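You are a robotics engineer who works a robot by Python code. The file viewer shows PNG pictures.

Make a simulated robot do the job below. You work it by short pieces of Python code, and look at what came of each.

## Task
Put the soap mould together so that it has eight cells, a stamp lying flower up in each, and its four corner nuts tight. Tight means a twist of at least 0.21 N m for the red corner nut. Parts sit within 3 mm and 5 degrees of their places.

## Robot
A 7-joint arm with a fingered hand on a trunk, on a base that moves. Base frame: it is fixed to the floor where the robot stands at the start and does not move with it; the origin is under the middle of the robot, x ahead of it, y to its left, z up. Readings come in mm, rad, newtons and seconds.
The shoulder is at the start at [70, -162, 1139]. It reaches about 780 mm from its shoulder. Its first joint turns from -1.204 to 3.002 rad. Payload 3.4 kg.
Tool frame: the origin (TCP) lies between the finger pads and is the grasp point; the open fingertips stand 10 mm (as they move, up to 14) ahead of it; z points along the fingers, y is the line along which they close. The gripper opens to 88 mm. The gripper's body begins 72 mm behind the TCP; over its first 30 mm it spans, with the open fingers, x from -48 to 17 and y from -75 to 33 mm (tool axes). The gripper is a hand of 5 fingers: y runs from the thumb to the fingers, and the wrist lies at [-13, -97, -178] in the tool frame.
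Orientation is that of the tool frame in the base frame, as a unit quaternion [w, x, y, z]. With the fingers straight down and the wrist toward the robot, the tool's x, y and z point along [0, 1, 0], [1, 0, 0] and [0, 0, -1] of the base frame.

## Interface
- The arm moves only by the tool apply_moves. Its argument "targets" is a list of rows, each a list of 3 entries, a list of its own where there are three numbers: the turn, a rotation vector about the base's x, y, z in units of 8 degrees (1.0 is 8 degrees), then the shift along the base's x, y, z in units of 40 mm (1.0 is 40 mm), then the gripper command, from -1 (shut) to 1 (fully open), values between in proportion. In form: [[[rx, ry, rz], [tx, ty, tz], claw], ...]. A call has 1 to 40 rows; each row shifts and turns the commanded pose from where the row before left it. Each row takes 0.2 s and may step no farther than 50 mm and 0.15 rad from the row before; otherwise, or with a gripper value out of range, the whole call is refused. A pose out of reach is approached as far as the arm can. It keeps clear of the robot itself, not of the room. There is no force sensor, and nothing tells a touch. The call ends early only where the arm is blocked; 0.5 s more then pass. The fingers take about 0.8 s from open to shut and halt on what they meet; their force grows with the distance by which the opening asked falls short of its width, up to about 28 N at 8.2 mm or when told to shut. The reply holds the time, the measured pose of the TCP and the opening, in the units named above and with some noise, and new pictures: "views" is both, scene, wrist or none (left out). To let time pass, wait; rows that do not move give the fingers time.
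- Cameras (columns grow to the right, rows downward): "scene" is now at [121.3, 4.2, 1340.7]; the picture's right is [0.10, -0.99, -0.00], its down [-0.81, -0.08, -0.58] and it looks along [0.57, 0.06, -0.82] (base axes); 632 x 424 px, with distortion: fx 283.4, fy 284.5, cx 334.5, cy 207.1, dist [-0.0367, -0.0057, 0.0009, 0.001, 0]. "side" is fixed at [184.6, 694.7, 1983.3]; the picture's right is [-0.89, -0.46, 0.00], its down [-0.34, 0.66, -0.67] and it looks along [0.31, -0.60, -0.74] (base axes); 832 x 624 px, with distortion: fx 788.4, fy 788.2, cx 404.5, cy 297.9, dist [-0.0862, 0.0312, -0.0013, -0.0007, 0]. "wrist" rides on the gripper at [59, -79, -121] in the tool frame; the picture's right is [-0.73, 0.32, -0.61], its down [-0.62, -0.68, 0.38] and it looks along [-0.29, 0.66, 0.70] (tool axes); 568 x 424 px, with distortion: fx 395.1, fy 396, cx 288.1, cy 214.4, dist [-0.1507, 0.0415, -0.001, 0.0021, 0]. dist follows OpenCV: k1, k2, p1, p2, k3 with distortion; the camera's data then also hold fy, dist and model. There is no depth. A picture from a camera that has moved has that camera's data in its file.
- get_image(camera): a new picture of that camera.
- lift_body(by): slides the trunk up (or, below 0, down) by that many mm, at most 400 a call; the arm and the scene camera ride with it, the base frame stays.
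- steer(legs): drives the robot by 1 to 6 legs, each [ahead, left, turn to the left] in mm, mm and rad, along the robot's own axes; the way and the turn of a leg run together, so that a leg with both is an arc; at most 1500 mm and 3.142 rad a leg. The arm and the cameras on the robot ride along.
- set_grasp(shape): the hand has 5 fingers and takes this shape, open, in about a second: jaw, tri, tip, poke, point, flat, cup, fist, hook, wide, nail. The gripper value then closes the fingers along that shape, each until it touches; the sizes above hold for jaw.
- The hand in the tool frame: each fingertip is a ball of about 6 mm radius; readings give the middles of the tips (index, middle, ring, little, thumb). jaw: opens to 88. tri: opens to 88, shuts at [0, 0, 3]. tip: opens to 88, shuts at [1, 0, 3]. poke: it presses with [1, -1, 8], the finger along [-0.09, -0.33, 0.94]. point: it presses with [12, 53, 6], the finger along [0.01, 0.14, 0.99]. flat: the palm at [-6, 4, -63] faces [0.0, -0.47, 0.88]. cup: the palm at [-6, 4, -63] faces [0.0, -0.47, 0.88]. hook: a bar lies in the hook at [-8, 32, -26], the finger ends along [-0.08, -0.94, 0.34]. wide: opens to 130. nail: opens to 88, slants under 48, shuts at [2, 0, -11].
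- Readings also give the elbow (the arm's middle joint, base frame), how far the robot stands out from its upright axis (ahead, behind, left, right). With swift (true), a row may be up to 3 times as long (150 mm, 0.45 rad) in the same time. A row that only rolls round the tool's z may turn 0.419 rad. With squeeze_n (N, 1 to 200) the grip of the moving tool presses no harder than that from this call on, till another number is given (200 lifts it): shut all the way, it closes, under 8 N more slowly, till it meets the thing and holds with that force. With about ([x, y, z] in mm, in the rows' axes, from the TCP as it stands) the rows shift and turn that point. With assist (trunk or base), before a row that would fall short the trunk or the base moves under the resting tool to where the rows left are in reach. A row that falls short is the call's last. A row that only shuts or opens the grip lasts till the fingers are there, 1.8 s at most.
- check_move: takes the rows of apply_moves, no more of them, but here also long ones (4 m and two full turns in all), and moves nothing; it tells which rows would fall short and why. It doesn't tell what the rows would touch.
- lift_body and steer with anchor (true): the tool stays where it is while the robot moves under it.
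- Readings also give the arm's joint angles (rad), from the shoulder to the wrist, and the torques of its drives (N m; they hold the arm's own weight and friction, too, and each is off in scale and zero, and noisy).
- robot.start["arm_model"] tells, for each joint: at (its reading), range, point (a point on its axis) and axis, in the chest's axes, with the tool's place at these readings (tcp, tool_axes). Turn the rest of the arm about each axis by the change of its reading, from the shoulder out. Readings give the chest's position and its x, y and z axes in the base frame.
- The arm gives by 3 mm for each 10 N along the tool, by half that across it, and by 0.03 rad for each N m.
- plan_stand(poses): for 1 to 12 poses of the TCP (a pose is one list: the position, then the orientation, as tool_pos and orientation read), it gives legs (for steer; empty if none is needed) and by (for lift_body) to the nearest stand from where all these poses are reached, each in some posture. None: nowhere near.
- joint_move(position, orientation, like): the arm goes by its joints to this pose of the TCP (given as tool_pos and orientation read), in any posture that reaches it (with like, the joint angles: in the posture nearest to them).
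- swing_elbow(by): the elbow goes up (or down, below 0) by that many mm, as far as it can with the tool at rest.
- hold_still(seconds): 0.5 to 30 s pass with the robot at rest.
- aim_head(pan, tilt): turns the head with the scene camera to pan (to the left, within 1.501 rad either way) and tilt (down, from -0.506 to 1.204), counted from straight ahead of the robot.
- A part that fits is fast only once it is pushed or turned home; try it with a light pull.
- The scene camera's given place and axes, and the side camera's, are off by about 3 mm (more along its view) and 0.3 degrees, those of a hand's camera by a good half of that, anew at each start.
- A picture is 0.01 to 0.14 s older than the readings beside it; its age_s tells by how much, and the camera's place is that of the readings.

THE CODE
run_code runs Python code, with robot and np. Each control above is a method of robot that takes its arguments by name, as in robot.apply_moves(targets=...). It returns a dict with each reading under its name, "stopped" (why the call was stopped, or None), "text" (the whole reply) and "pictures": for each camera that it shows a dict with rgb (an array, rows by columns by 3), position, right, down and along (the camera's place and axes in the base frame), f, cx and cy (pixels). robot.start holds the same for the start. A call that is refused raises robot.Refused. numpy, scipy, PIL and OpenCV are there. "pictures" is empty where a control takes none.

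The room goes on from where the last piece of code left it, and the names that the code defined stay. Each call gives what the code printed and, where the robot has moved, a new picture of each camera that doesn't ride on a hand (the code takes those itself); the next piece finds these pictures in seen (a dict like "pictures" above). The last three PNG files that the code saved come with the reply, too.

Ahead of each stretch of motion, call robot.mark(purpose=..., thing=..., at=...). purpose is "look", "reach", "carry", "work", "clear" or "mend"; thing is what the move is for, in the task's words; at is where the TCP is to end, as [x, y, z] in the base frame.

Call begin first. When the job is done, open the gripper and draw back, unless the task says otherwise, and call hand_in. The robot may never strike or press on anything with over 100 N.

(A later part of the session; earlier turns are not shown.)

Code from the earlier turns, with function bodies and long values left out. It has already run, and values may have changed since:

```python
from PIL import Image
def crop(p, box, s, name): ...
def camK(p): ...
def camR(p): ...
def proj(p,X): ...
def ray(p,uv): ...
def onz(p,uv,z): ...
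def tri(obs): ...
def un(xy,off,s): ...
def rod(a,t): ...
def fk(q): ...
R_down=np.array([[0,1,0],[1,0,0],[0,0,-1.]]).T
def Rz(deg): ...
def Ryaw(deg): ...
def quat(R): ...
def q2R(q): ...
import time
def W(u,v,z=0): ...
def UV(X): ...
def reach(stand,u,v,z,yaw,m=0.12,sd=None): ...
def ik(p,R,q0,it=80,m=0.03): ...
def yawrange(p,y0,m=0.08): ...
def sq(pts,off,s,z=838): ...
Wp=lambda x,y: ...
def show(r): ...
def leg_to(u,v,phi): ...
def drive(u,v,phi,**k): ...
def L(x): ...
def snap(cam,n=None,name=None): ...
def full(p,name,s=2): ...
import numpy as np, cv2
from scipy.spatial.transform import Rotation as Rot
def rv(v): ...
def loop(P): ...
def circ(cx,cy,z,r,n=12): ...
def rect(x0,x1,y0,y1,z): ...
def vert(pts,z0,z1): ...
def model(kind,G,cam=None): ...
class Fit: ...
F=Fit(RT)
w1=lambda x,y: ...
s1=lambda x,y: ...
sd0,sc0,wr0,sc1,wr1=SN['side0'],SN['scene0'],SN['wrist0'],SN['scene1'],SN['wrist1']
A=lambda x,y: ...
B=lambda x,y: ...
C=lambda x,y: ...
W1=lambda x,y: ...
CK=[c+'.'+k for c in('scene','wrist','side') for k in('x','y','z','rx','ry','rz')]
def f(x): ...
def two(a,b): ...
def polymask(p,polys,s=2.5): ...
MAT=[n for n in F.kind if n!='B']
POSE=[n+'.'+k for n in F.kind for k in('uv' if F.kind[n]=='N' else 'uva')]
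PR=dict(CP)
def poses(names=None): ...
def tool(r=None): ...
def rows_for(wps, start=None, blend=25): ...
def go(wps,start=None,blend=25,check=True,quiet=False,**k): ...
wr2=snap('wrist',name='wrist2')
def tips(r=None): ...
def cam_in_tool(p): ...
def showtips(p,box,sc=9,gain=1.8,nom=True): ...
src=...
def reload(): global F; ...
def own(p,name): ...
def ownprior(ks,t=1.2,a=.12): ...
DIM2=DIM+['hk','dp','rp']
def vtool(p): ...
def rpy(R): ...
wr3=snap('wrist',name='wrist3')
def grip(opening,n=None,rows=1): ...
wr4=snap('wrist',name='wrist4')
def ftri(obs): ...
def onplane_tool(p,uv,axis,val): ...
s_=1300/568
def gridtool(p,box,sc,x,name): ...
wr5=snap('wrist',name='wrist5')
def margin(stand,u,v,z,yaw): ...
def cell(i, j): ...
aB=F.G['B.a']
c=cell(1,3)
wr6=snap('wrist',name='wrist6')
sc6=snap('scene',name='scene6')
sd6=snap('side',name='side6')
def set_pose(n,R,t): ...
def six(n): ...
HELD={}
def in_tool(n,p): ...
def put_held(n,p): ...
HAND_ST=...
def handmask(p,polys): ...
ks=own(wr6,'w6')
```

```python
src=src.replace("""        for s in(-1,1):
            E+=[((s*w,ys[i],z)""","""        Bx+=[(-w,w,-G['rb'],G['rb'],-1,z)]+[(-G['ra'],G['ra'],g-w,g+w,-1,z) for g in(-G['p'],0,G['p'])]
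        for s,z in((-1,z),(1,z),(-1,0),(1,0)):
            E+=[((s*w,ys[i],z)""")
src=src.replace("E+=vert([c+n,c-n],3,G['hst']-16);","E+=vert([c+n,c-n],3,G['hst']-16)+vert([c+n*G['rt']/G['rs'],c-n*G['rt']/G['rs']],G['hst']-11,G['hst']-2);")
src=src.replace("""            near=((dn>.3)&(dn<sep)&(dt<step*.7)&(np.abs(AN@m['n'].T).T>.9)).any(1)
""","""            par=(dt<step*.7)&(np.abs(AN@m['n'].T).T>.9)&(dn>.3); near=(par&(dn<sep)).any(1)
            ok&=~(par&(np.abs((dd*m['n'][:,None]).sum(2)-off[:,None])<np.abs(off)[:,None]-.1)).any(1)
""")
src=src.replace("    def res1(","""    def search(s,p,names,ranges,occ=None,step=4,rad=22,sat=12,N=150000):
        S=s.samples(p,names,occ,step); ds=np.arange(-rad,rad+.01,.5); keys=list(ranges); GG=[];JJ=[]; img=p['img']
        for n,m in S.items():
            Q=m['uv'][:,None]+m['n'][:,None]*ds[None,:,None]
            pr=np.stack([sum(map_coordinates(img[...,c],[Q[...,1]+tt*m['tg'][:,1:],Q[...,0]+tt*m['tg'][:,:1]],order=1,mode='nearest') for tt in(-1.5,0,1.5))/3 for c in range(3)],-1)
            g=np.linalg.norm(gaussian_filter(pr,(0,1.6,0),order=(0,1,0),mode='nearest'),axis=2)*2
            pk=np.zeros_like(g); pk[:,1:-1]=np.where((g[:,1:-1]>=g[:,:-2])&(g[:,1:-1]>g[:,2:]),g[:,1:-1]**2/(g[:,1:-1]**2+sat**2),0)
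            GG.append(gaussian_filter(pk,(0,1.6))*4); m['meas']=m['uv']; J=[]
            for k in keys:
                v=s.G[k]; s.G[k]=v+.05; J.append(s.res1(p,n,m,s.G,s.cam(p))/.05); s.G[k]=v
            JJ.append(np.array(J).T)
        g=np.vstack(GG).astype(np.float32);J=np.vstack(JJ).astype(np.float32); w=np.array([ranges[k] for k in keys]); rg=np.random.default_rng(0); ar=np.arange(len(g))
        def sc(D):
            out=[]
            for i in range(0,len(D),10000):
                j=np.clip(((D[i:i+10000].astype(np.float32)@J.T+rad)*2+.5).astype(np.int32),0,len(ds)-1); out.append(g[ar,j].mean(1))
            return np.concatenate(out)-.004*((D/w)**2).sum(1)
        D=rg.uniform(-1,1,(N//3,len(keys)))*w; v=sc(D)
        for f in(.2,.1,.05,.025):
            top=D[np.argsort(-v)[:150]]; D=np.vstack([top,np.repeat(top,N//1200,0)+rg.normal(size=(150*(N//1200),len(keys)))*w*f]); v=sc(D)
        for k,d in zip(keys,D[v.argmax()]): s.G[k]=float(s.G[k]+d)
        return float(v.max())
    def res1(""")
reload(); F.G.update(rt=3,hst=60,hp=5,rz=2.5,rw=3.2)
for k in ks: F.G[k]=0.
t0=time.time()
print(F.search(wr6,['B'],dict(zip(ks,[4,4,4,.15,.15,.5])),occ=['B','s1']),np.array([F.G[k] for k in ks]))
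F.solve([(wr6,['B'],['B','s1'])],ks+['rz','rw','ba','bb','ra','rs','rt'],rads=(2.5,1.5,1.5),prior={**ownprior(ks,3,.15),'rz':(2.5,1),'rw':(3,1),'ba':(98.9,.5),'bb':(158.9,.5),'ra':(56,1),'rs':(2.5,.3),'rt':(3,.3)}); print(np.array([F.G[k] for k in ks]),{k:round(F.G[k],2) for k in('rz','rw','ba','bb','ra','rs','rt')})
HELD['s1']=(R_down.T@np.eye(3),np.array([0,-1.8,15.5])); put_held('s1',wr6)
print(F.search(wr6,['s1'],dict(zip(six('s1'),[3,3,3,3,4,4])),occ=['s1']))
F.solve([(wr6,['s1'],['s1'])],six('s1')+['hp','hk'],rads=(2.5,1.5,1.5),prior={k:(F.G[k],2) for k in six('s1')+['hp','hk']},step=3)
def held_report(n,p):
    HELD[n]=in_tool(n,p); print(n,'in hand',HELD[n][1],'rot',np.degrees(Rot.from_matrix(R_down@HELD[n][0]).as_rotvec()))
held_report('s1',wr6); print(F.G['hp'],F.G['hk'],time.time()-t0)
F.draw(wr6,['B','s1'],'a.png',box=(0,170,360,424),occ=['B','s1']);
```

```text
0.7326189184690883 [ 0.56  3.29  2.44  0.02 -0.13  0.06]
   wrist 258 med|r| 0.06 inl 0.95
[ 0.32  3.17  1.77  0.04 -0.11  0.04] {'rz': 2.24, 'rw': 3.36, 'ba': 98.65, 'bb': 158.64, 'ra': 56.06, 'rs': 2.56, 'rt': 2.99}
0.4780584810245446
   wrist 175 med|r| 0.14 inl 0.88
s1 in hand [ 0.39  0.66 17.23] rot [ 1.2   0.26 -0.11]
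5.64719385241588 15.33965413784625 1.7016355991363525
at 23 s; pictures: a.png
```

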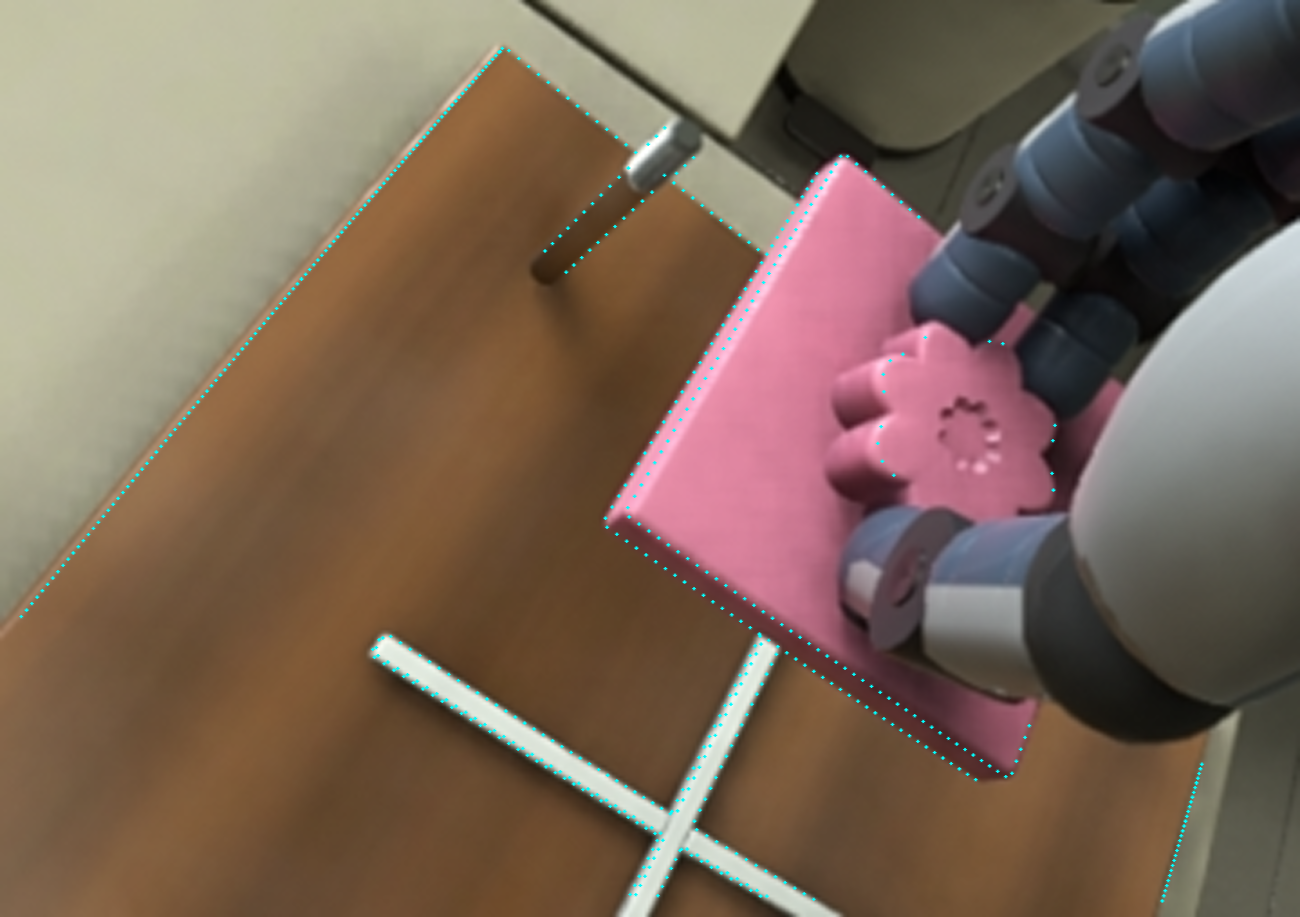

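```python
F.add('h6','P',0,0,0); set_pose('h6',*F.pose('s1')); F.add('h4','P',804.5,-66.5,24.9); F.add('s1','P',808.33,-64.79,24.88)
s3_=4.348
def m3(P): return [((x/s3_+130)*s_,(y/s3_+170)*s_) for x,y in P]
HAND_OPEN=[[(600,590),(620,520),(700,410),(865,322),(950,305),(1300,440),(1300,970),(1060,970),(960,790),(770,870),(690,890),(620,885),(510,825),(512,780),(560,750),(665,745),(690,660),(655,620),(645,575)]]
handmask(wr3,[m3([(570,290),(700,110),(900,-150),(1900,200),(1900,1100),(1087,1000),(1010,880),(840,950),(630,940),(450,880),(405,820),(415,740),(470,685),(690,675),(730,600),(810,450),(740,440),(675,400),(665,350),(610,360)])])
handmask(wr4,HAND_ST); handmask(wr5,HAND_ST)
def addmask(p,n):
    R,t=F.pose(n); Bx=model(F.kind[n],F.G,np.array([0,0,500.]))[1]; m=p['mask'].astype(np.uint8) if 'mask' in p else np.zeros(p['rgb'].shape[:2],np.uint8)
    for b in Bx:
        P=np.array([[x,y,z] for x in b[:2] for y in b[2:4] for z in b[4:]])@R.T+t
        cv2.fillConvexPoly(m,cv2.convexHull(F.proj(p,P).round().astype(np.int32)),1)
    p['mask']=m>0
F.add('h5','P',0,0,0); HELD['h5']=HELD['s1']; 
MAT0=[n for n in MAT if n!='s1']
for p,nm,names in((wr3,'w3',['s1','D']),(wr4,'w4',['D']),(wr5,'w5',['D','mat','L1','L2'])):
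    k6=own(p,nm)
    if nm=='w5': put_held('h5',p)
    print(nm,F.search(p,names,dict(zip(k6,[3,3,3,.15,.15,.3])),occ=names+(['h5'] if nm=='w5' else [])),np.array([F.G[k] for k in k6]))
print(F.search(wr4,['h4'],{'h4.u':4,'h4.v':4,'h4.a':3},occ=['h4']))
put_held('h5',wr5); print(F.search(wr5,['h5'],dict(zip(six('h5'),[2,2,2,2,2,2])),occ=['h5']))
ALL0=MAT+['B']
polymask(sc6,[[(350,330),(365,285),(385,250),(415,225),(392,205),(365,160),(470,110),(560,130),(560,424),(300,424)]],1)
polymask(sd6,[[(330,60),(420,60),(400,165),(355,165)]],1)
views=[(sd0,ALL0,ALL0),(sc0,ALL0,ALL0),(sc1,ALL0,ALL0),(wr1,MAT,MAT),(wr0,['B','mat','s6'],ALL0),(wr2,['s1','mat','D'],MAT),(wr3,['s1','D'],MAT),(wr4,['h4','D'],['h4','D']),
 (wr5,['h5','D','mat','L1','L2'],MAT0+['h5']),(wr6,['B','h6'],['B','h6']),(sc6,MAT0+['B'],MAT0+['B'])]
for p in(sd0,sc0,sc1,sc6): p['wt']=.3
OW=sum([own(p,n) for p,n in((wr0,'w0'),(wr1,'w1'),(wr2,'w2'),(wr3,'w3'),(wr4,'w4'),(wr5,'w5'),(wr6,'w6'),(sc0,'c0'),(sc1,'c1'),(sc6,'c6'))],[])
PR.update(ownprior(OW,.9,.08)); DIM3=DIM2+['rw','rt']; PR.update(rw=(3.2,.5),rt=(3,.3),rz=(2.3,.5),hp=(5.6,.5),hk=(15.3,1))
FREE=POSE+CK+['zm','zb']+DIM3+OW+six('h5')+six('h6')+['h4.u','h4.v','h4.a']
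t0=time.time(); F.solve(views,FREE,rads=(2.5,1.5,1.5),prior=PR); print(time.time()-t0)
print({k:round(F.G[k],2) for k in DIM3+['zm','zb']},F.sd['zm'])
print(np.array([F.G[k] for k in CK]).reshape(3,6)); print(np.array([F.G[k] for k in OW]).reshape(-1,6)); poses(['s1','h4','B','D'])
held_report('h4',wr4);held_report('h5',wr5);held_report('h6',wr6)
F.draw(wr4,['h4','D'],'a.png',box=(0,170,360,424),occ=['h4','D'],gain=1.5);F.draw(wr5,['h5','D','mat','L1','L2'],'b.png',box=(0,170,460,424),occ=MAT0+['h5'],gain=1.5);
```

```text
w3 0.5373690398208083 [-1.75  0.15  1.93  0.09 -0.01  0.08]
w4 0.6217868546350266 [-1.64  0.43  2.43 -0.01 -0.05  0.02]
w5 0.7341346873631779 [-0.05  0.22  1.4  -0.1  -0.05  0.12]
0.4084264007866783
0.39710913845406676
   side 1592 med|r| 0.15 inl 0.92
   scene 923 med|r| 0.19 inl 0.89
   scene 1072 med|r| 0.19 inl 0.87
   wrist 1510 med|r| 0.11 inl 0.95
   wrist 417 med|r| 0.13 inl 0.93
   wrist 376 med|r| 0.08 inl 0.89
   wrist 342 med|r| 0.11 inl 0.90
   wrist 352 med|r| 0.14 inl 0.91
   wrist 591 med|r| 0.09 inl 0.91
   wrist 400 med|r| 0.08 inl 0.89
   scene 1066 med|r| 0.17 inl 0.87
57.8442919254303
{'t': 20.04, 'H': 47.05, 'hl': 23.3, 'sa': 68.11, 'sb': 127.95, 'eL': 18.08, 'eS': 18.08, 'bL': 117.0, 'bS': 56.82, 'gw': 5.11, 'gd': 5.97, 'p': 59.95, 'rh': 3.48, 'lD': 121.94, 'lC': 62.57, 'td': 3.95, 'Hd': 44.42, 'hs': 22.97, 'wp': 53.32, 'hp': 5.85, 'rn': 13.67, 'hn': 14.53, 'rnh': 2.98, 'ma': 209.09, 'mb': 243.79, 'ba': 98.84, 'bb': 158.85, 'bh': 17.32, 'rz': 2.53, 'ra': 56.22, 'rb': 114.5, 'rs': 2.58, 'hk': 14.93, 'dp': 9.94, 'rp': 3.19, 'rw': 3.23, 'rt': 2.95, 'zm': 827.53, 'zb': 839.22} 1.8018064102128852
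[[ 2.95  3.37 -1.7   0.11 -0.19 -0.22]
 [ 1.42  0.44 -2.3  -0.1   0.03  0.04]
 [ 0.08  1.74  3.11  0.05 -0.06 -0.22]]
[[-0.03 -0.04 -0.44  0.07  0.07 -0.08]
 [-0.7  -0.89  0.01  0.03 -0.04 -0.  ]
 [ 1.68  0.08 -1.11 -0.02  0.02 -0.03]
 [-0.78  0.17  0.38  0.    0.01  0.03]
 [-0.5   0.3   0.34  0.02 -0.02  0.03]
 [ 0.7   0.04  0.54 -0.13 -0.07  0.06]
 [-0.    0.42  0.59  0.01 -0.09  0.  ]
 [-0.29 -0.1  -0.08 -0.01  0.   -0.01]
 [-0.08  0.1  -0.02 -0.   -0.    0.01]
 [ 0.01 -0.14 -0.03  0.02  0.   -0.02]]
s1 [808.7  -65.97   0.    24.82   0.     0.  ]
h4 [804.62 -68.12   0.    25.25   0.     0.  ]
B [ 554.89 -756.75    0.     -4.32    0.      0.  ]
D [ 742.06 -116.9     0.     89.69    0.      0.  ]
h4 in hand [-0.88 -2.08 17.58] rot [-0.27  0.11  0.08]
h5 in hand [ 0.06 -2.91 16.19] rot [ 3.25 -0.46  0.18]
h6 in hand [-0.32 -0.16 17.38] rot [ 0.51  0.58 -0.25]
at 23 s; pictures: a.png, b.png
```

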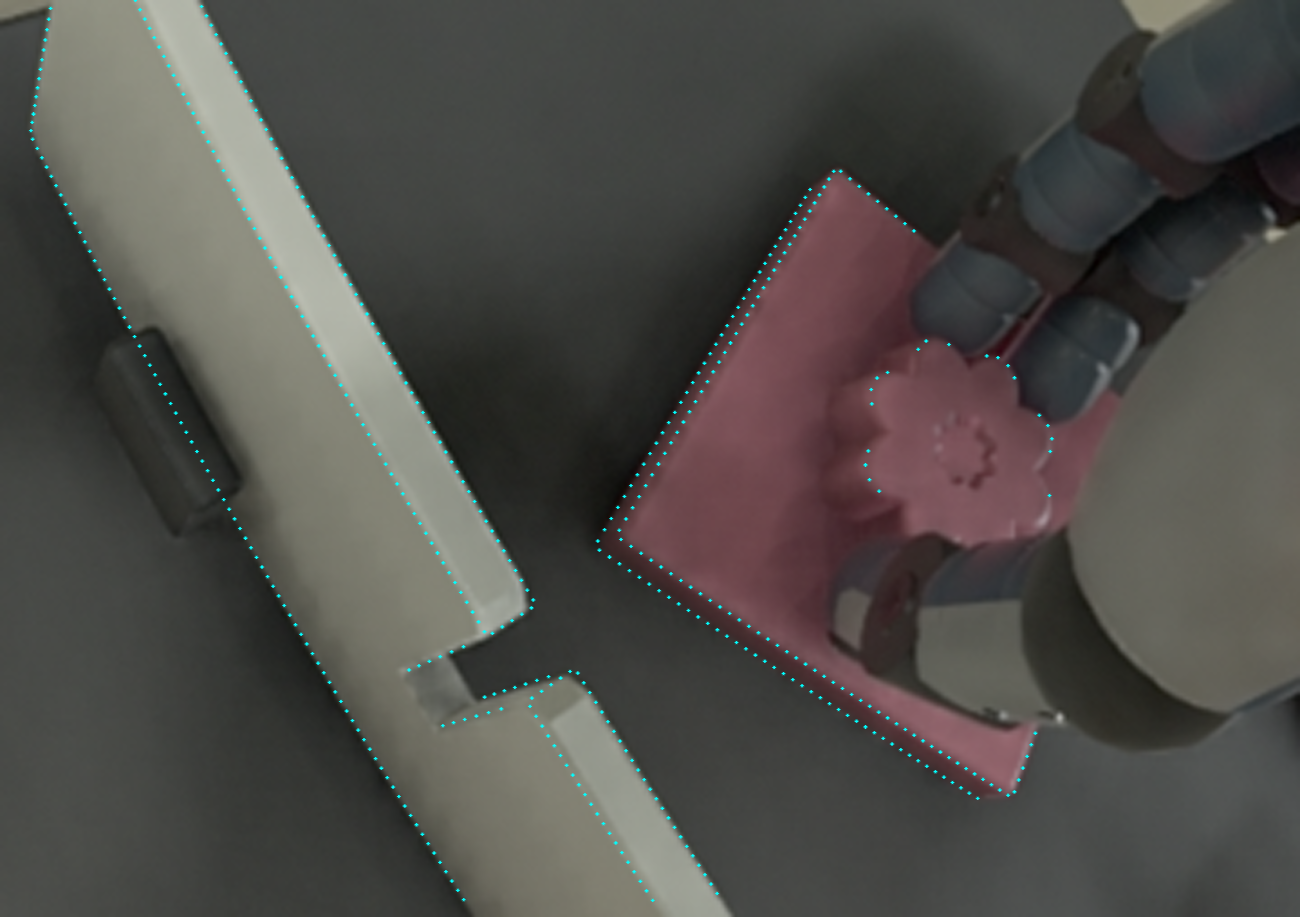

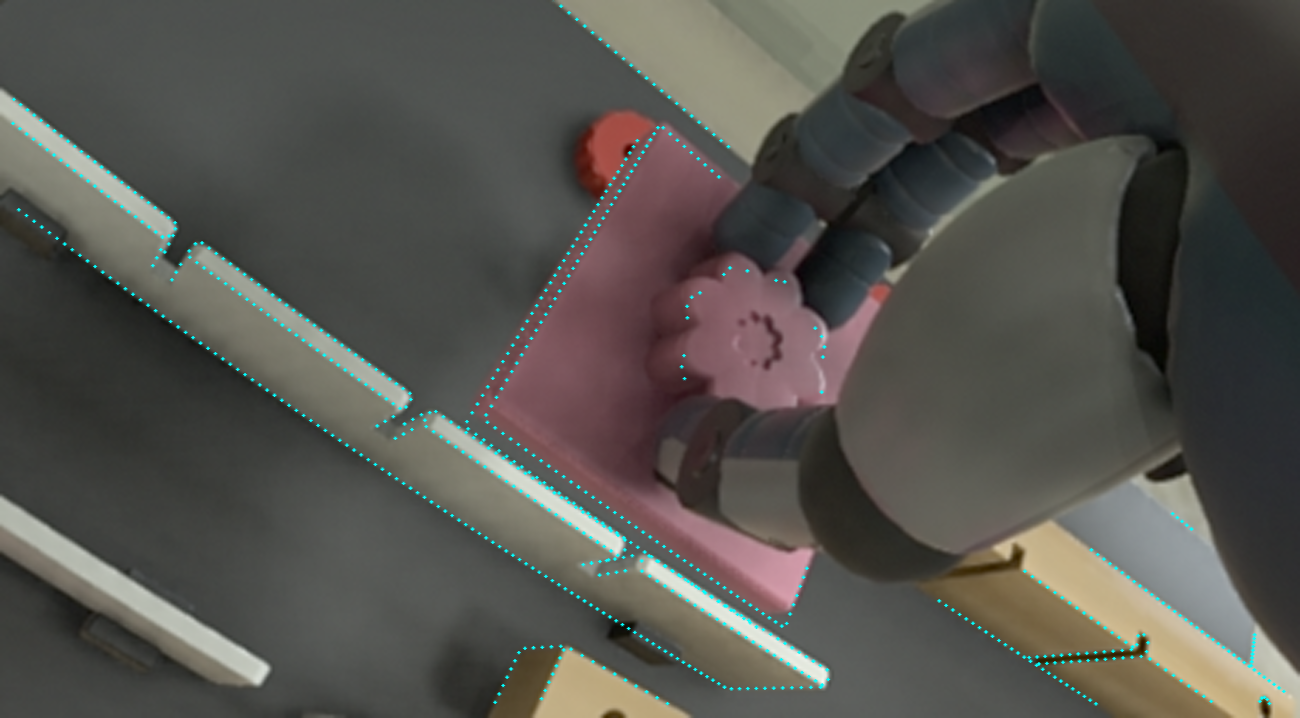

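```python
src=src.replace("            if 'mask' in p: ok&=","""            if p.get('sil'):
                R,t=s.pose(n); b=s.edges(n,o)[1][0]; hull=cv2.convexHull(s.proj(p,np.array([[x,y,z] for x in b[:2] for y in b[2:4] for z in b[4:]])@R.T+t,RO=RO).astype(np.float32))
                ok&=np.array([cv2.pointPolygonTest(hull,(float(a),float(c)),True)<.7 for a,c in uv])
            if 'mask' in p: ok&=""")
reload(); F.G.update(dp=9.2,rp=3.7,rb=116)
for n in('h4','h5','h6'): F.kind.pop(n,None)
def pinkpic(p):
    q=dict(p); I=cv2.GaussianBlur(p['img'],(0,0),.6); f=np.clip((I[...,0]+I[...,2]-2*I[...,1])/(I.sum(2)+20),.04,.2)*700
    q['img']=np.repeat(f[...,None],3,2); q['sil']=True; return q
CNT=[10]
def wsnap(polys=None,n=5):
    CNT[0]+=1; nm='w%d'%CNT[0]; p=snap('wrist',n,nm); p['ks']=own(p,nm)
    if polys: handmask(p,polys)
    return p
def locate(p,names,occ,rng=(3.5,3.5,3.5,.12,.12,.35),verbose=True):
    ks=p['ks']; sc=F.search(p,names,dict(zip(ks,rng)),occ=occ)
    F.solve([(p,names,occ)],ks,rads=(2,1.5),prior=ownprior(ks,2,.1),verbose=False); r=np.concatenate([x[2] for x in F.st])
    if verbose: print('locate %.2f n=%d med %.2f inl %.2f'%(sc,len(r),np.median(np.abs(r)),(np.abs(r)<.6).mean()),np.array([F.G[k] for k in ks]),'sd',np.array([F.sd[k] for k in ks[:3]]))
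def fit_held_stamp(n,p,zt=None):
    put_held(n,p); k6=six(n); z0=F.G[n+'.z']; x0={k:F.G[k] for k in k6}
    F.search(pinkpic(p),[n],dict(zip(k6,[3.5,3.5,1,4,2,2])),occ=[n],step=3)
    pr={k:(x0[k],s) for k,s in zip(k6,[3,3,.5,3,1.5,1.5])}
    F.solve([(pinkpic(p),[n],[n])],k6,rads=(3,2),prior=pr,verbose=False,step=3)
    F.solve([(p,[n],[n])],k6,rads=(1.5,1.5),prior=pr,verbose=False,step=3); r=F.st[0][2]; print('held n=%d med %.2f inl %.2f'%(len(r),np.median(np.abs(r)),(np.abs(r)<.6).mean()),end=' '); held_report(n,p)
def cellpose(i,j,a_now):
    R,t=F.pose('B'); aB=F.G['B.a']; a=aB+90*np.round((a_now-aB)/90)
    return Rz(a), t+R@np.array([29.8*i,[89.8,30,-30,-89.8][j],0])
def tool_for(n,Ro,to):
    Rh,th=HELD[n]; R=Ro@Rh.T; return to-R@th,R
def err_report(n,Ro,to):
    R,t=F.pose(n); print('   part off (board axes)',(t-to)@F.pose('B')[0],'rot',np.degrees(Rot.from_matrix(R@Ro.T).as_rotvec())@F.pose('B')[0])
HELD['s1']=HELD['h6']; wr6['ks']=own(wr6,'w6'); fit_held_stamp('s1',wr6)
Ro,to=cellpose(1,3,F.G['s1.a']); err_report('s1',Ro,to)
t,R=tool_for('s1',Ro,to+[0,0,9]); print(t,rpy(R))
r=go([(t+[0,0,30],R,None,30),(t,R,None,14)],start=vtool(wr6))
p=wsnap(HAND_ST); put_held('s1',p); locate(p,['B'],['B','s1']); fit_held_stamp('s1',p); err_report('s1',Ro,to)
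F.draw(p,['B','s1'],'a.png',box=(0,100,400,424),occ=['B','s1']);
```

```text
held n=178 med 0.10 inl 0.85 s1 in hand [-0.29 -0.26 17.17] rot [ 0.37  0.63 -0.26]
   part off (board axes) [-0.85  1.51 89.44] rot [ 0.68 -0.65 -0.1 ]
[ 578.23 -848.63  865.39] [ -0.37  -0.63 -94.06]
t 24.7 stop None tcp(uv) [ 579.56 -848.58  864.  ] rpy [ -0.44  -0.5  -94.12] gap 18.6 base [ 136.57 -277.76] 19.53 chest z 1306.7
   q [0.588, 1.335, -1.511, 0.909, 1.127, -0.833, 2.014] tq [3.78, 8.51, 2.05, -2.13, -0.53, -0.14, 0.06] elbow [ 403.64 -665.91 1227.  ]
locate 0.70 n=292 med 0.10 inl 0.82 [ 1.37  1.16  0.38 -0.02 -0.01  0.03] sd [0.11 0.14 0.16]
held n=178 med 0.11 inl 0.85 s1 in hand [-0.19 -0.38 17.11] rot [ 0.41  0.66 -0.66]
   part off (board axes) [2.14 1.01 7.96] rot [ 0.09 -0.09 -0.5 ]
at 25 s; pictures: scene, side, a.png
```

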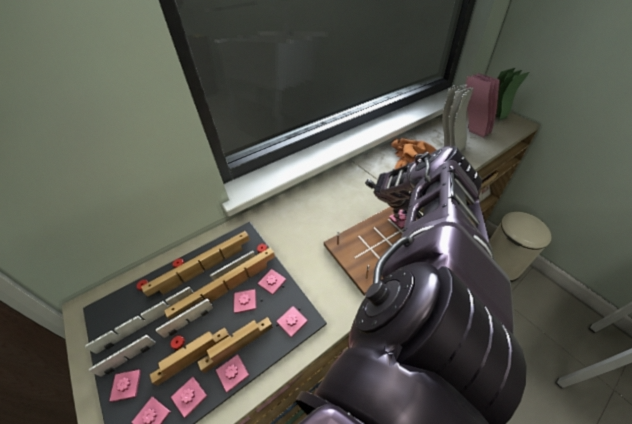

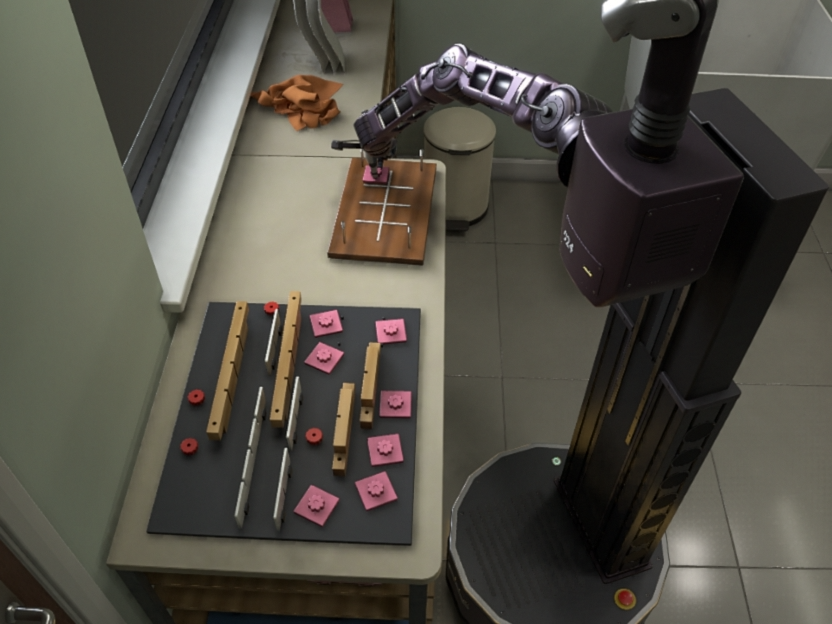

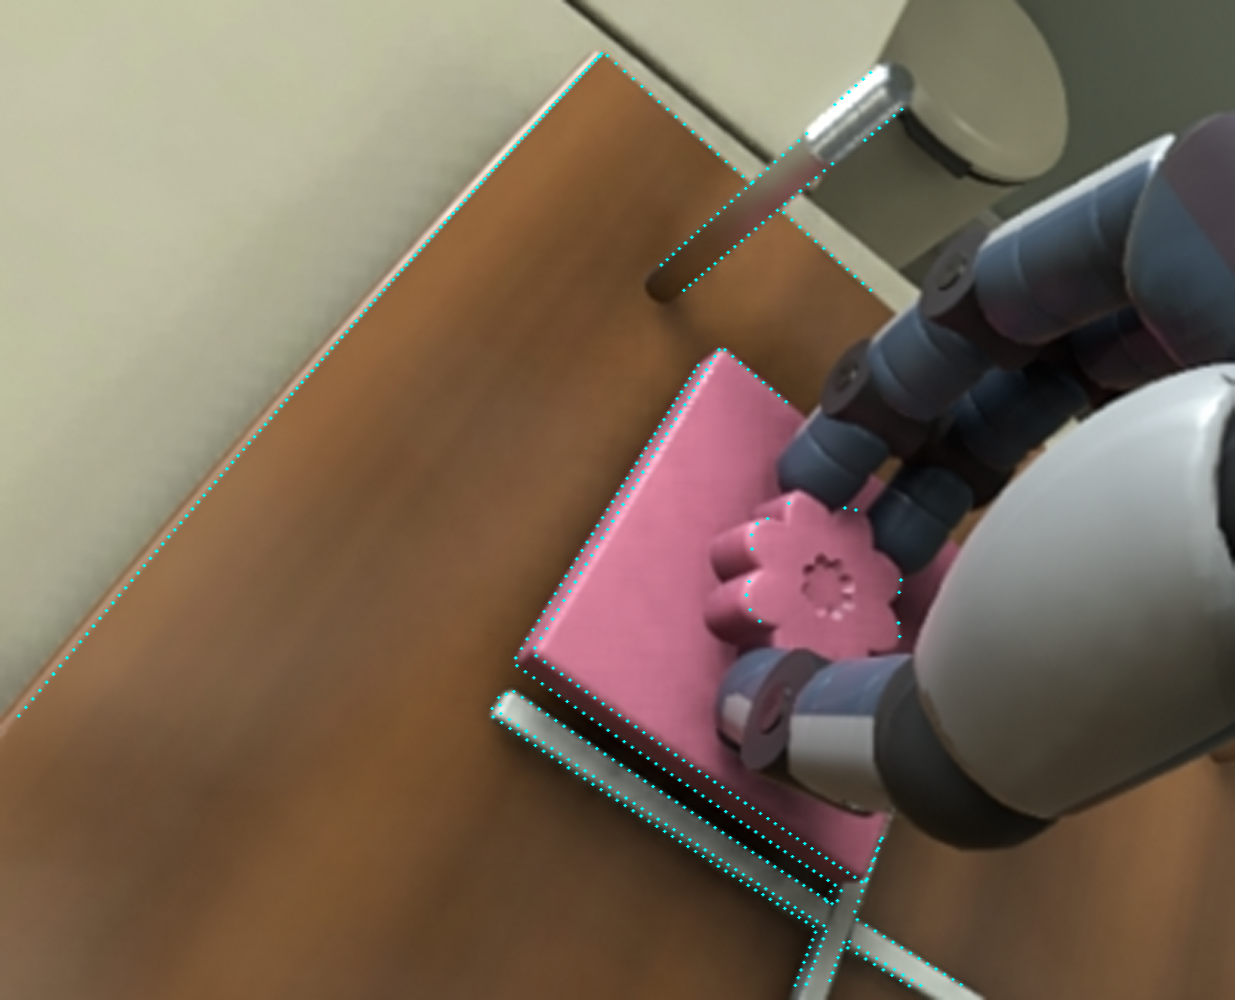

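```python
src=src.replace("E+=rect(-a,a,-b,b,0)+rect(-a,a,-b,b,-G['bh'])+vert([(a,b),(a,-b),(-a,b),(-a,-b)],-G['bh'],0); Bx=[(-a,a,-b,b,-G['bh'],0)]",
 "c=G['bc'];E+=rect(-a+c,a-c,-b+c,b-c,0)+rect(-a,a,-b,b,-c)+rect(-a,a,-b,b,-G['bh']); Bx=[(-a,a,-b,b,-G['bh'],-c),(-a+c,a-c,-b+c,b-c,-5,0)]")
reload(); F.G.update(bc=1,ba=99.6,bb=159.6)
w11=p; F.add('h6','P',0,0,0); HELD['h6']=HELD['s1']; put_held('h6',wr6)
BD=['ba','bb','bc','rz','rw','ra','rs','rt']
F.solve([(w11,['B'],['B','s1']),(wr6,['B'],['B','h6']),(wr0,['B'],['B'])],w11['ks']+wr6['ks']+own(wr0,'w0')+BD,rads=(2,1.5,1.2),prior={**ownprior(w11['ks']+wr6['ks']+own(wr0,'w0'),1.5,.08),**{k:(F.G[k],.7) for k in BD}})
F.kind.pop('h6'); print({k:round(F.G[k],2) for k in BD}, np.array([F.G[k] for k in w11['ks']]))
put_held('s1',w11); err_report('s1',Ro,to)
t,R=tool_for('s1',Ro,to+[0,0,4]); a0=tool()[0]; print('step',t-vtool(w11)[0])
r=go([(t,R,None,5)],start=vtool(w11)); print('read step',tool()[0]-a0)
p=wsnap(HAND_ST); put_held('s1',p); locate(p,['B'],['B','s1']); fit_held_stamp('s1',p); err_report('s1',Ro,to)
F.draw(p,['B','s1'],'a.png',box=(0,100,400,424),occ=['B','s1']);
```

```text
wrist 435 med|r| 0.12 inl 0.87
   wrist 366 med|r| 0.10 inl 0.98
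   wrist 338 med|r| 0.21 inl 0.85
{'ba': 99.78, 'bb': 159.62, 'bc': 0.9, 'rz': 2.3, 'rw': 3.33, 'ra': 56.27, 'rs': 2.6, 'rt': 2.96} [ 1.47  1.    0.36  0.03 -0.   -0.01]
   part off (board axes) [2.17 1.02 7.89] rot [ 0.14 -0.08 -0.53]
step [-2.21 -0.81 -3.89]
t 25.3 stop None tcp(uv) [ 579.1 -849.8  860.7] rpy [ -0.78  -1.02 -93.64] gap 18.6 base [ 136.57 -277.76] 19.53 chest z 1306.7
   q [0.581, 1.33, -1.515, 0.906, 1.119, -0.827, 2.016] tq [3.5, 8.43, 1.85, -2.02, -0.48, -0.06, 0.06] elbow [ 404.21 -665.62 1221.3 ]
read step [-0.46 -1.22 -3.3 ]
locate 0.74 n=434 med 0.12 inl 0.86 [ 0.9   1.9   0.38 -0.   -0.   -0.  ] sd [0.09 0.12 0.14]
held n=185 med 0.13 inl 0.86 s1 in hand [-0.03 -0.2  17.35] rot [ 0.52  0.34 -1.5 ]
   part off (board axes) [0.93 0.19 5.59] rot [-0.53  0.11 -0.88]
at 25 s; pictures: scene, side, a.png
```

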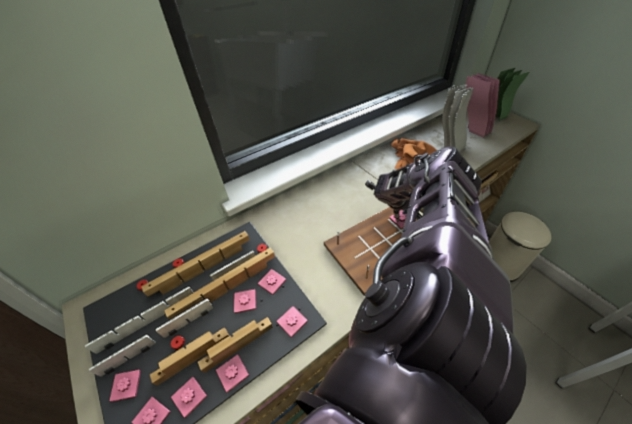

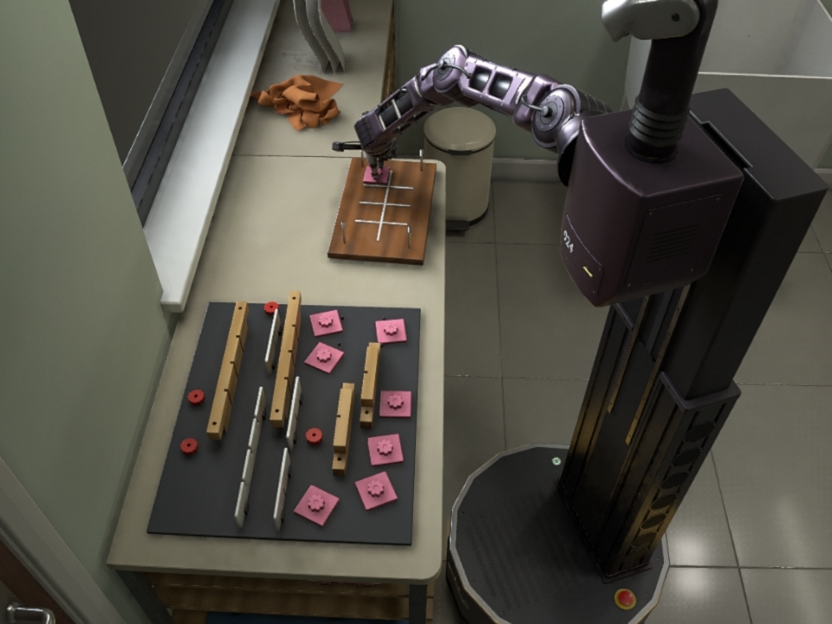

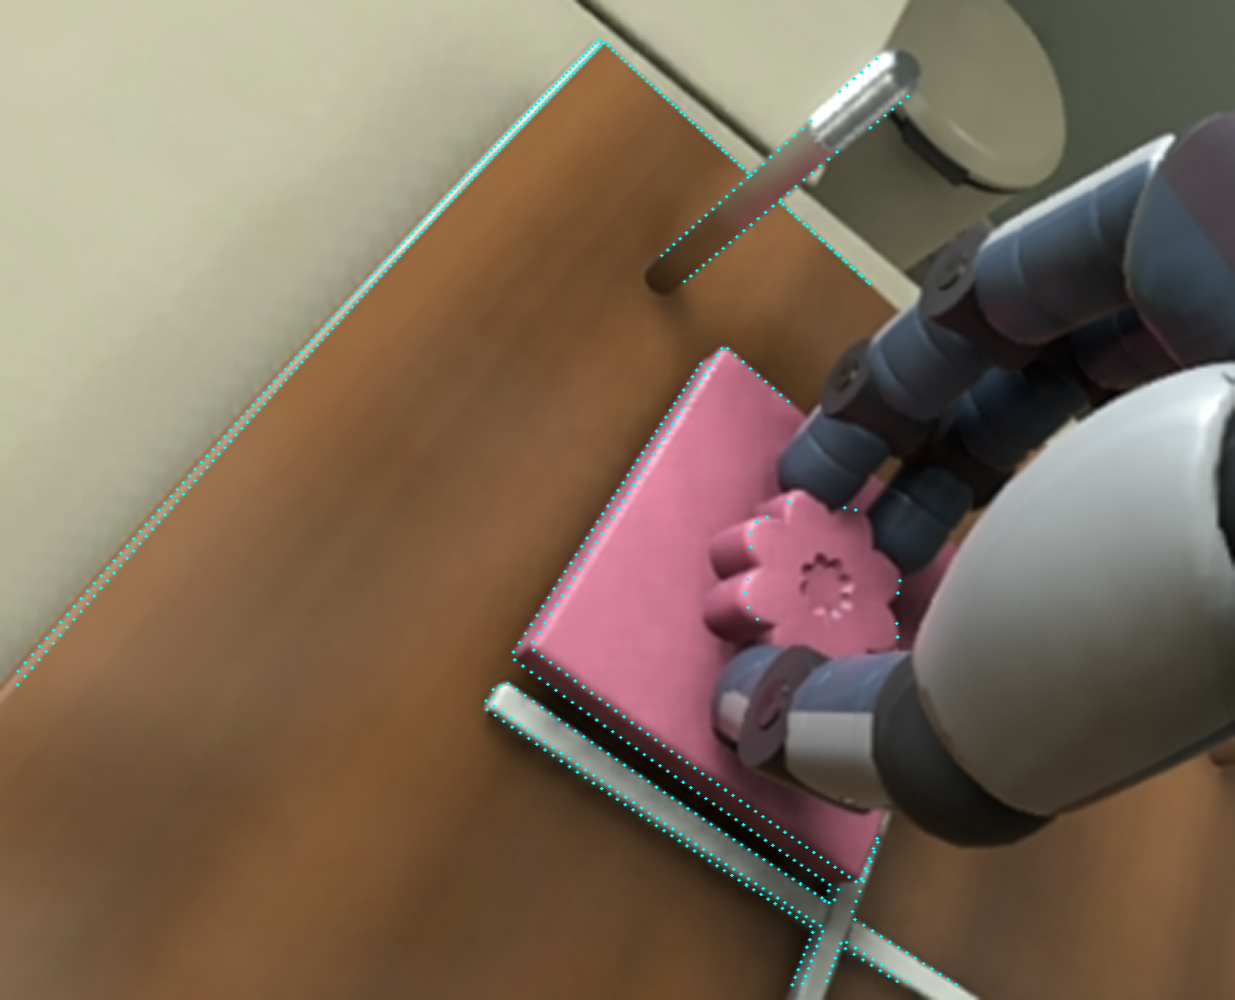

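```python
t,R=vtool(p); RB=F.pose('B')[0]
r=go([(t+RB@[-1.1,-0.2,-6.3],Rz(1.2)@R,None,5)],start=(t,R))
p=wsnap(HAND_ST); put_held('s1',p); locate(p,['B'],['B','s1']); fit_held_stamp('s1',p); err_report('s1',Ro,to); print(r['fingertips'])
F.draw(p,['B','s1'],'a.png',box=(0,100,400,424),occ=['B','s1']);
```

```text
t 26.1 stop None tcp(uv) [ 576.89 -849.1   856.5 ] rpy [ -0.63  -0.81 -92.5 ] gap 18.8 base [ 136.57 -277.76] 19.53 chest z 1306.9
   q [0.565, 1.321, -1.517, 0.89, 1.119, -0.796, 2.007] tq [2.13, 6.3, 1.09, -1.33, 0.14, -0.09, -0.06] elbow [ 405.05 -666.68 1217.3 ]
locate 0.74 n=424 med 0.14 inl 0.84 [-0.07  1.38 -0.41 -0.06 -0.03  0.07] sd [0.11 0.12 0.14]
held n=185 med 0.14 inl 0.92 s1 in hand [ 0.49 -0.14 17.22] rot [ 0.72  1.3  -2.68]
   part off (board axes) [-0.24 -0.6   1.46] rot [ 0.49 -0.25 -0.94]
[[8.6, 14.6, 3.0], [-7.5, 14.7, 3.0], [-21.1, -4.5, -54.9], [-30.7, -5.1, -58.9], [1.7, -17.3, 1.2]]
at 26 s; pictures: scene, side, a.png
```

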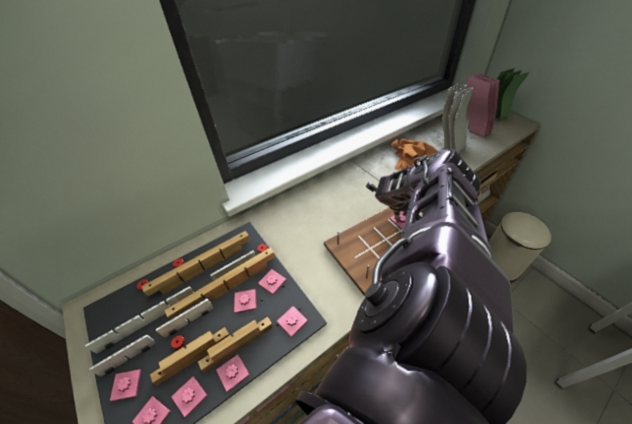

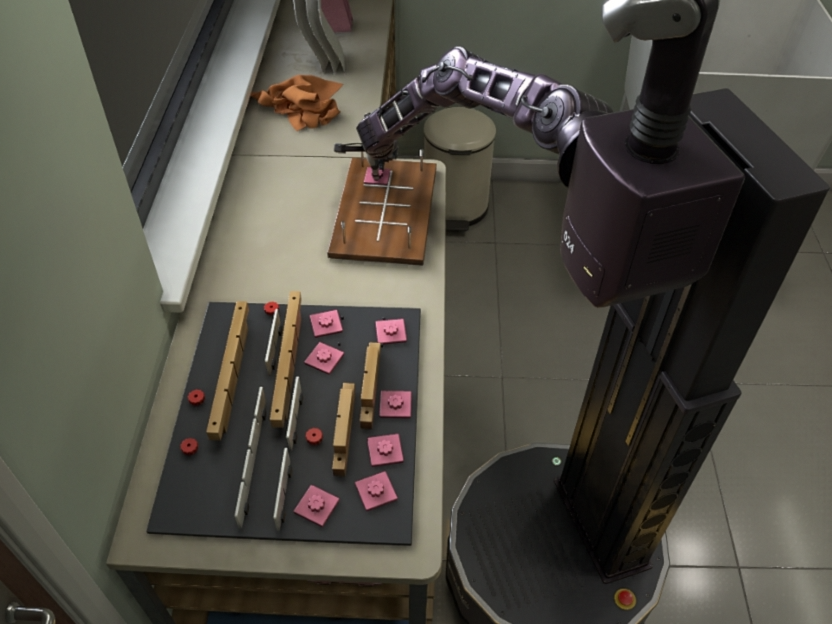

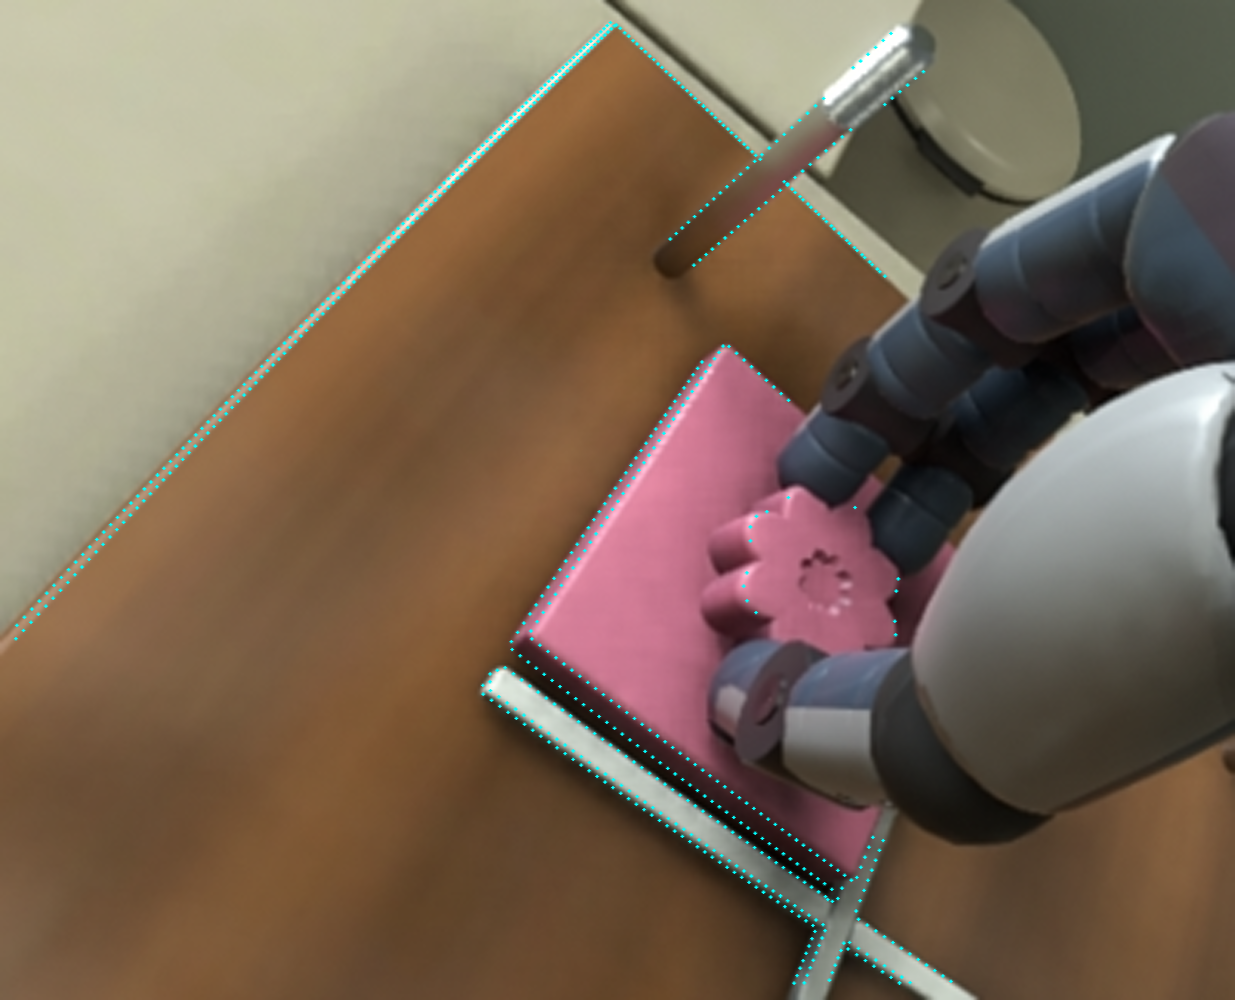

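```python
w13=p; G0=dict(F.G)
for fr in ([],['wp'],['wp','hp','hk']):
    F.G.update(G0); o=F.cam(p)[1]; R_,t_=F.pose('s1'); d=t_-o; t_=o+d*(F.G['zb']-o[2])/d[2]; set_pose('s1',Rz(F.G['s1.a']),t_)
    F.solve([(p,['s1'],['s1'])],['s1.u','s1.v','s1.a']+fr,rads=(2.5,1.5,1.5),step=3); print({k:round(F.G[k],2) for k in('wp','hp','hk')}); err_report('s1',Ro,to)
F.draw(p,['B','s1'],'a.png',box=(150,200,310,410),occ=['B','s1'],gain=1.3)
Image.fromarray(F.draw(p,[],None,box=(150,290,310,410),sc=8,gain=1.8,occ=[])).save('b.png')
```

```text
wrist 185 med|r| 0.22 inl 0.85
{'wp': 53.32, 'hp': 5.85, 'hk': 14.93}
   part off (board axes) [-0.59 -1.38  0.  ] rot [ 0.    0.   -0.89]
   wrist 187 med|r| 0.17 inl 0.90
{'wp': 53.8, 'hp': 5.85, 'hk': 14.93}
   part off (board axes) [-0.84 -1.61  0.  ] rot [ 0.    0.   -0.86]
   wrist 187 med|r| 0.14 inl 0.90
{'wp': 53.55, 'hp': 6.23, 'hk': 15.42}
   part off (board axes) [-0.68 -1.39  0.  ] rot [ 0.    0.   -0.88]
at 26 s; pictures: a.png, b.png
```

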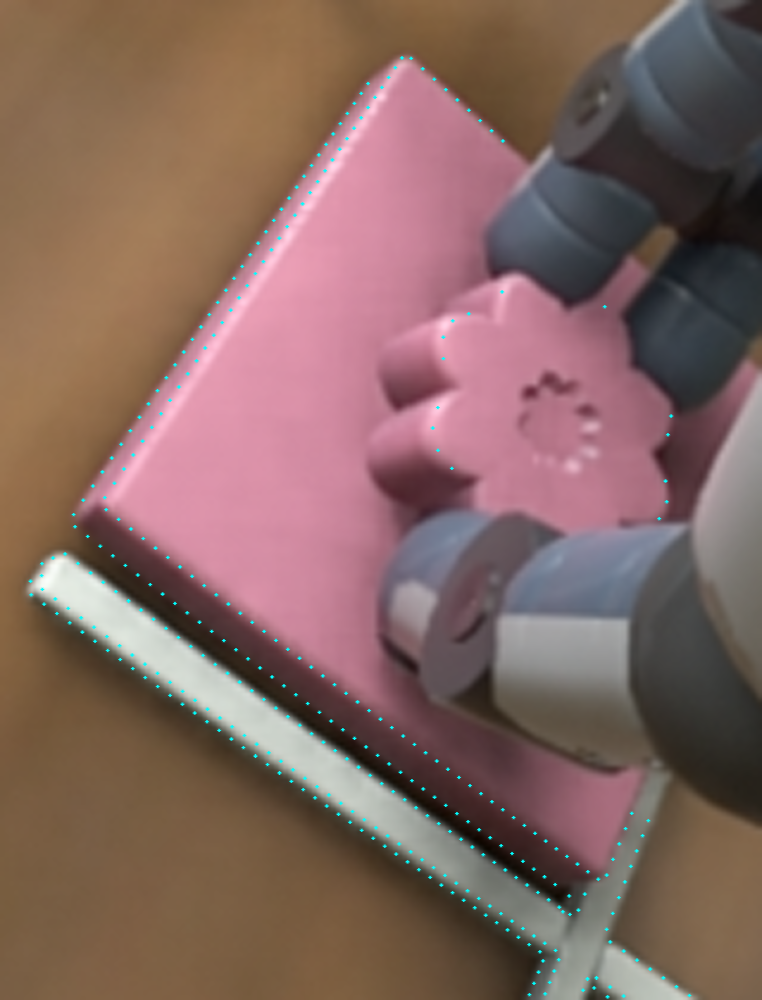

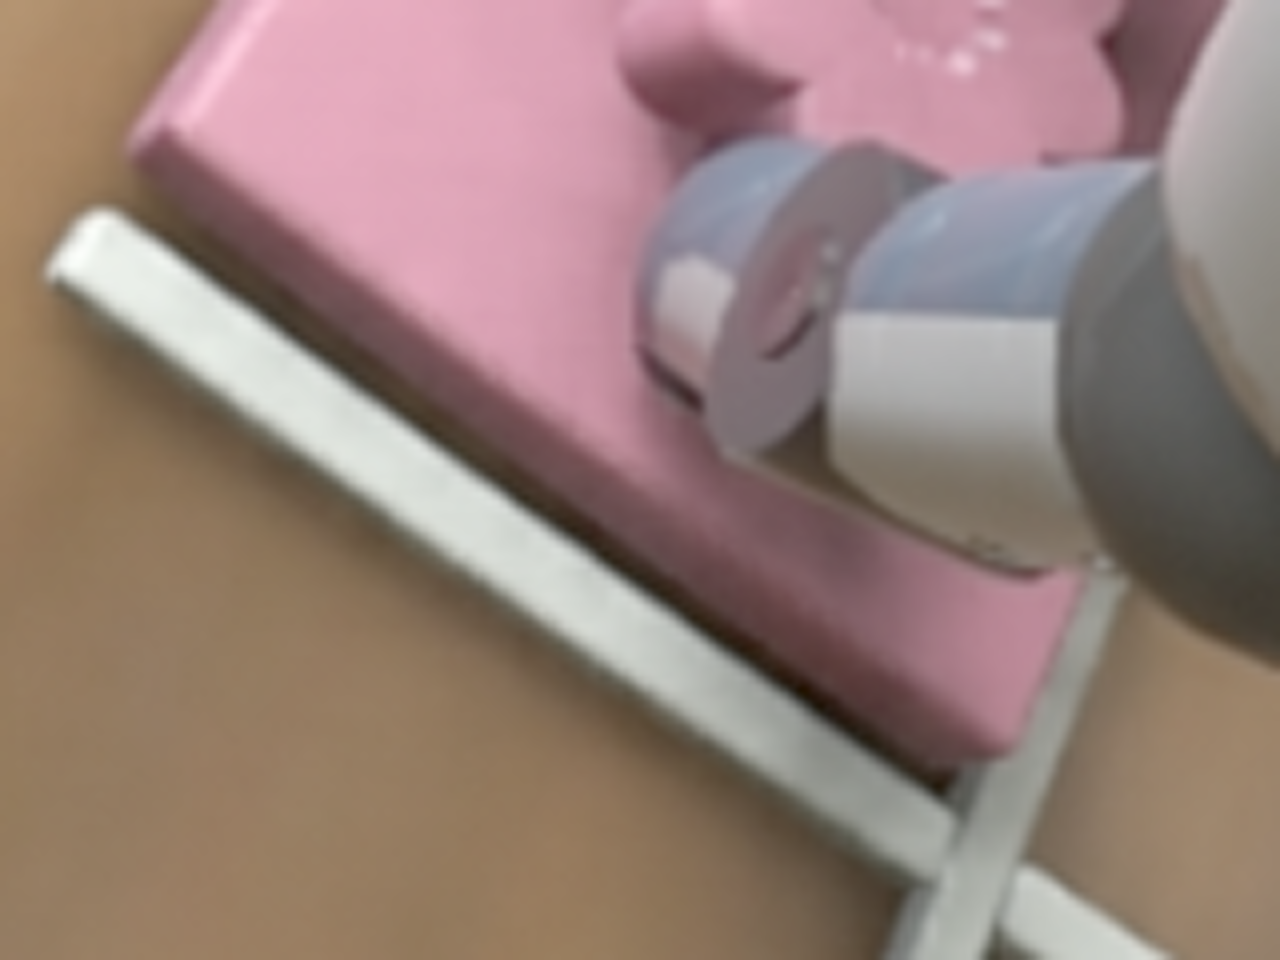

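```python
def fit_flat(n,p,verbose=True):
    o=F.cam(p)[1]; R_,t_=F.pose(n); d=t_-o; t_=o+d*(F.G['zb']-o[2])/d[2]; F.on[n]='zb'; set_pose(n,Rz(F.G[n+'.a']),t_); k3=[n+'.u',n+'.v',n+'.a']
    F.search(pinkpic(p),[n],dict(zip(k3,[3,3,4])),occ=[n],step=3)
    F.solve([(p,[n],[n])],k3,rads=(2,1.5),step=3,verbose=False); r=F.st[0][2]; print('flat n=%d med %.2f inl %.2f'%(len(r),np.median(np.abs(r)),(np.abs(r)<.6).mean()),end=' ')
t,R=vtool(p)
r=go([(t+RB@[0.5,1.7,0.7],Rz(1.0)@R,None,3)],start=(t,R))
p=wsnap(HAND_ST); put_held('s1',p); locate(p,['B'],['B','s1']); fit_held_stamp('s1',p); err_report('s1',Ro,to); fit_flat('s1',p); err_report('s1',Ro,to)
F.draw(p,['B','s1'],'a.png',box=(150,200,310,410),occ=['B','s1'],gain=1.3);
```

```text
t 26.6 stop None tcp(uv) [ 577.12 -847.44  857.1 ] rpy [ -0.52  -0.83 -91.55] gap 20.2 base [ 136.57 -277.76] 19.53 chest z 1306.9
   q [0.564, 1.33, -1.518, 0.916, 1.098, -0.791, 2.023] tq [2.85, 6.95, 1.36, -0.82, -0.04, 0.03, -0.01] elbow [ 401.54 -666.14 1223.  ]
locate 0.73 n=430 med 0.12 inl 0.82 [ 0.99 -0.39  0.46  0.07  0.03 -0.28] sd [0.1  0.11 0.13]
held n=184 med 0.12 inl 0.93 s1 in hand [-0.23  0.74 18.2 ] rot [-0.23  0.68 -2.55]
   part off (board axes) [-0.83 -0.51  0.1 ] rot [-0.1   0.61 -0.17]
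flat n=185 med 0.15 inl 0.92    part off (board axes) [-0.75 -0.52  0.  ] rot [ 0.    0.   -0.05]
at 27 s; pictures: scene, side, a.png
```

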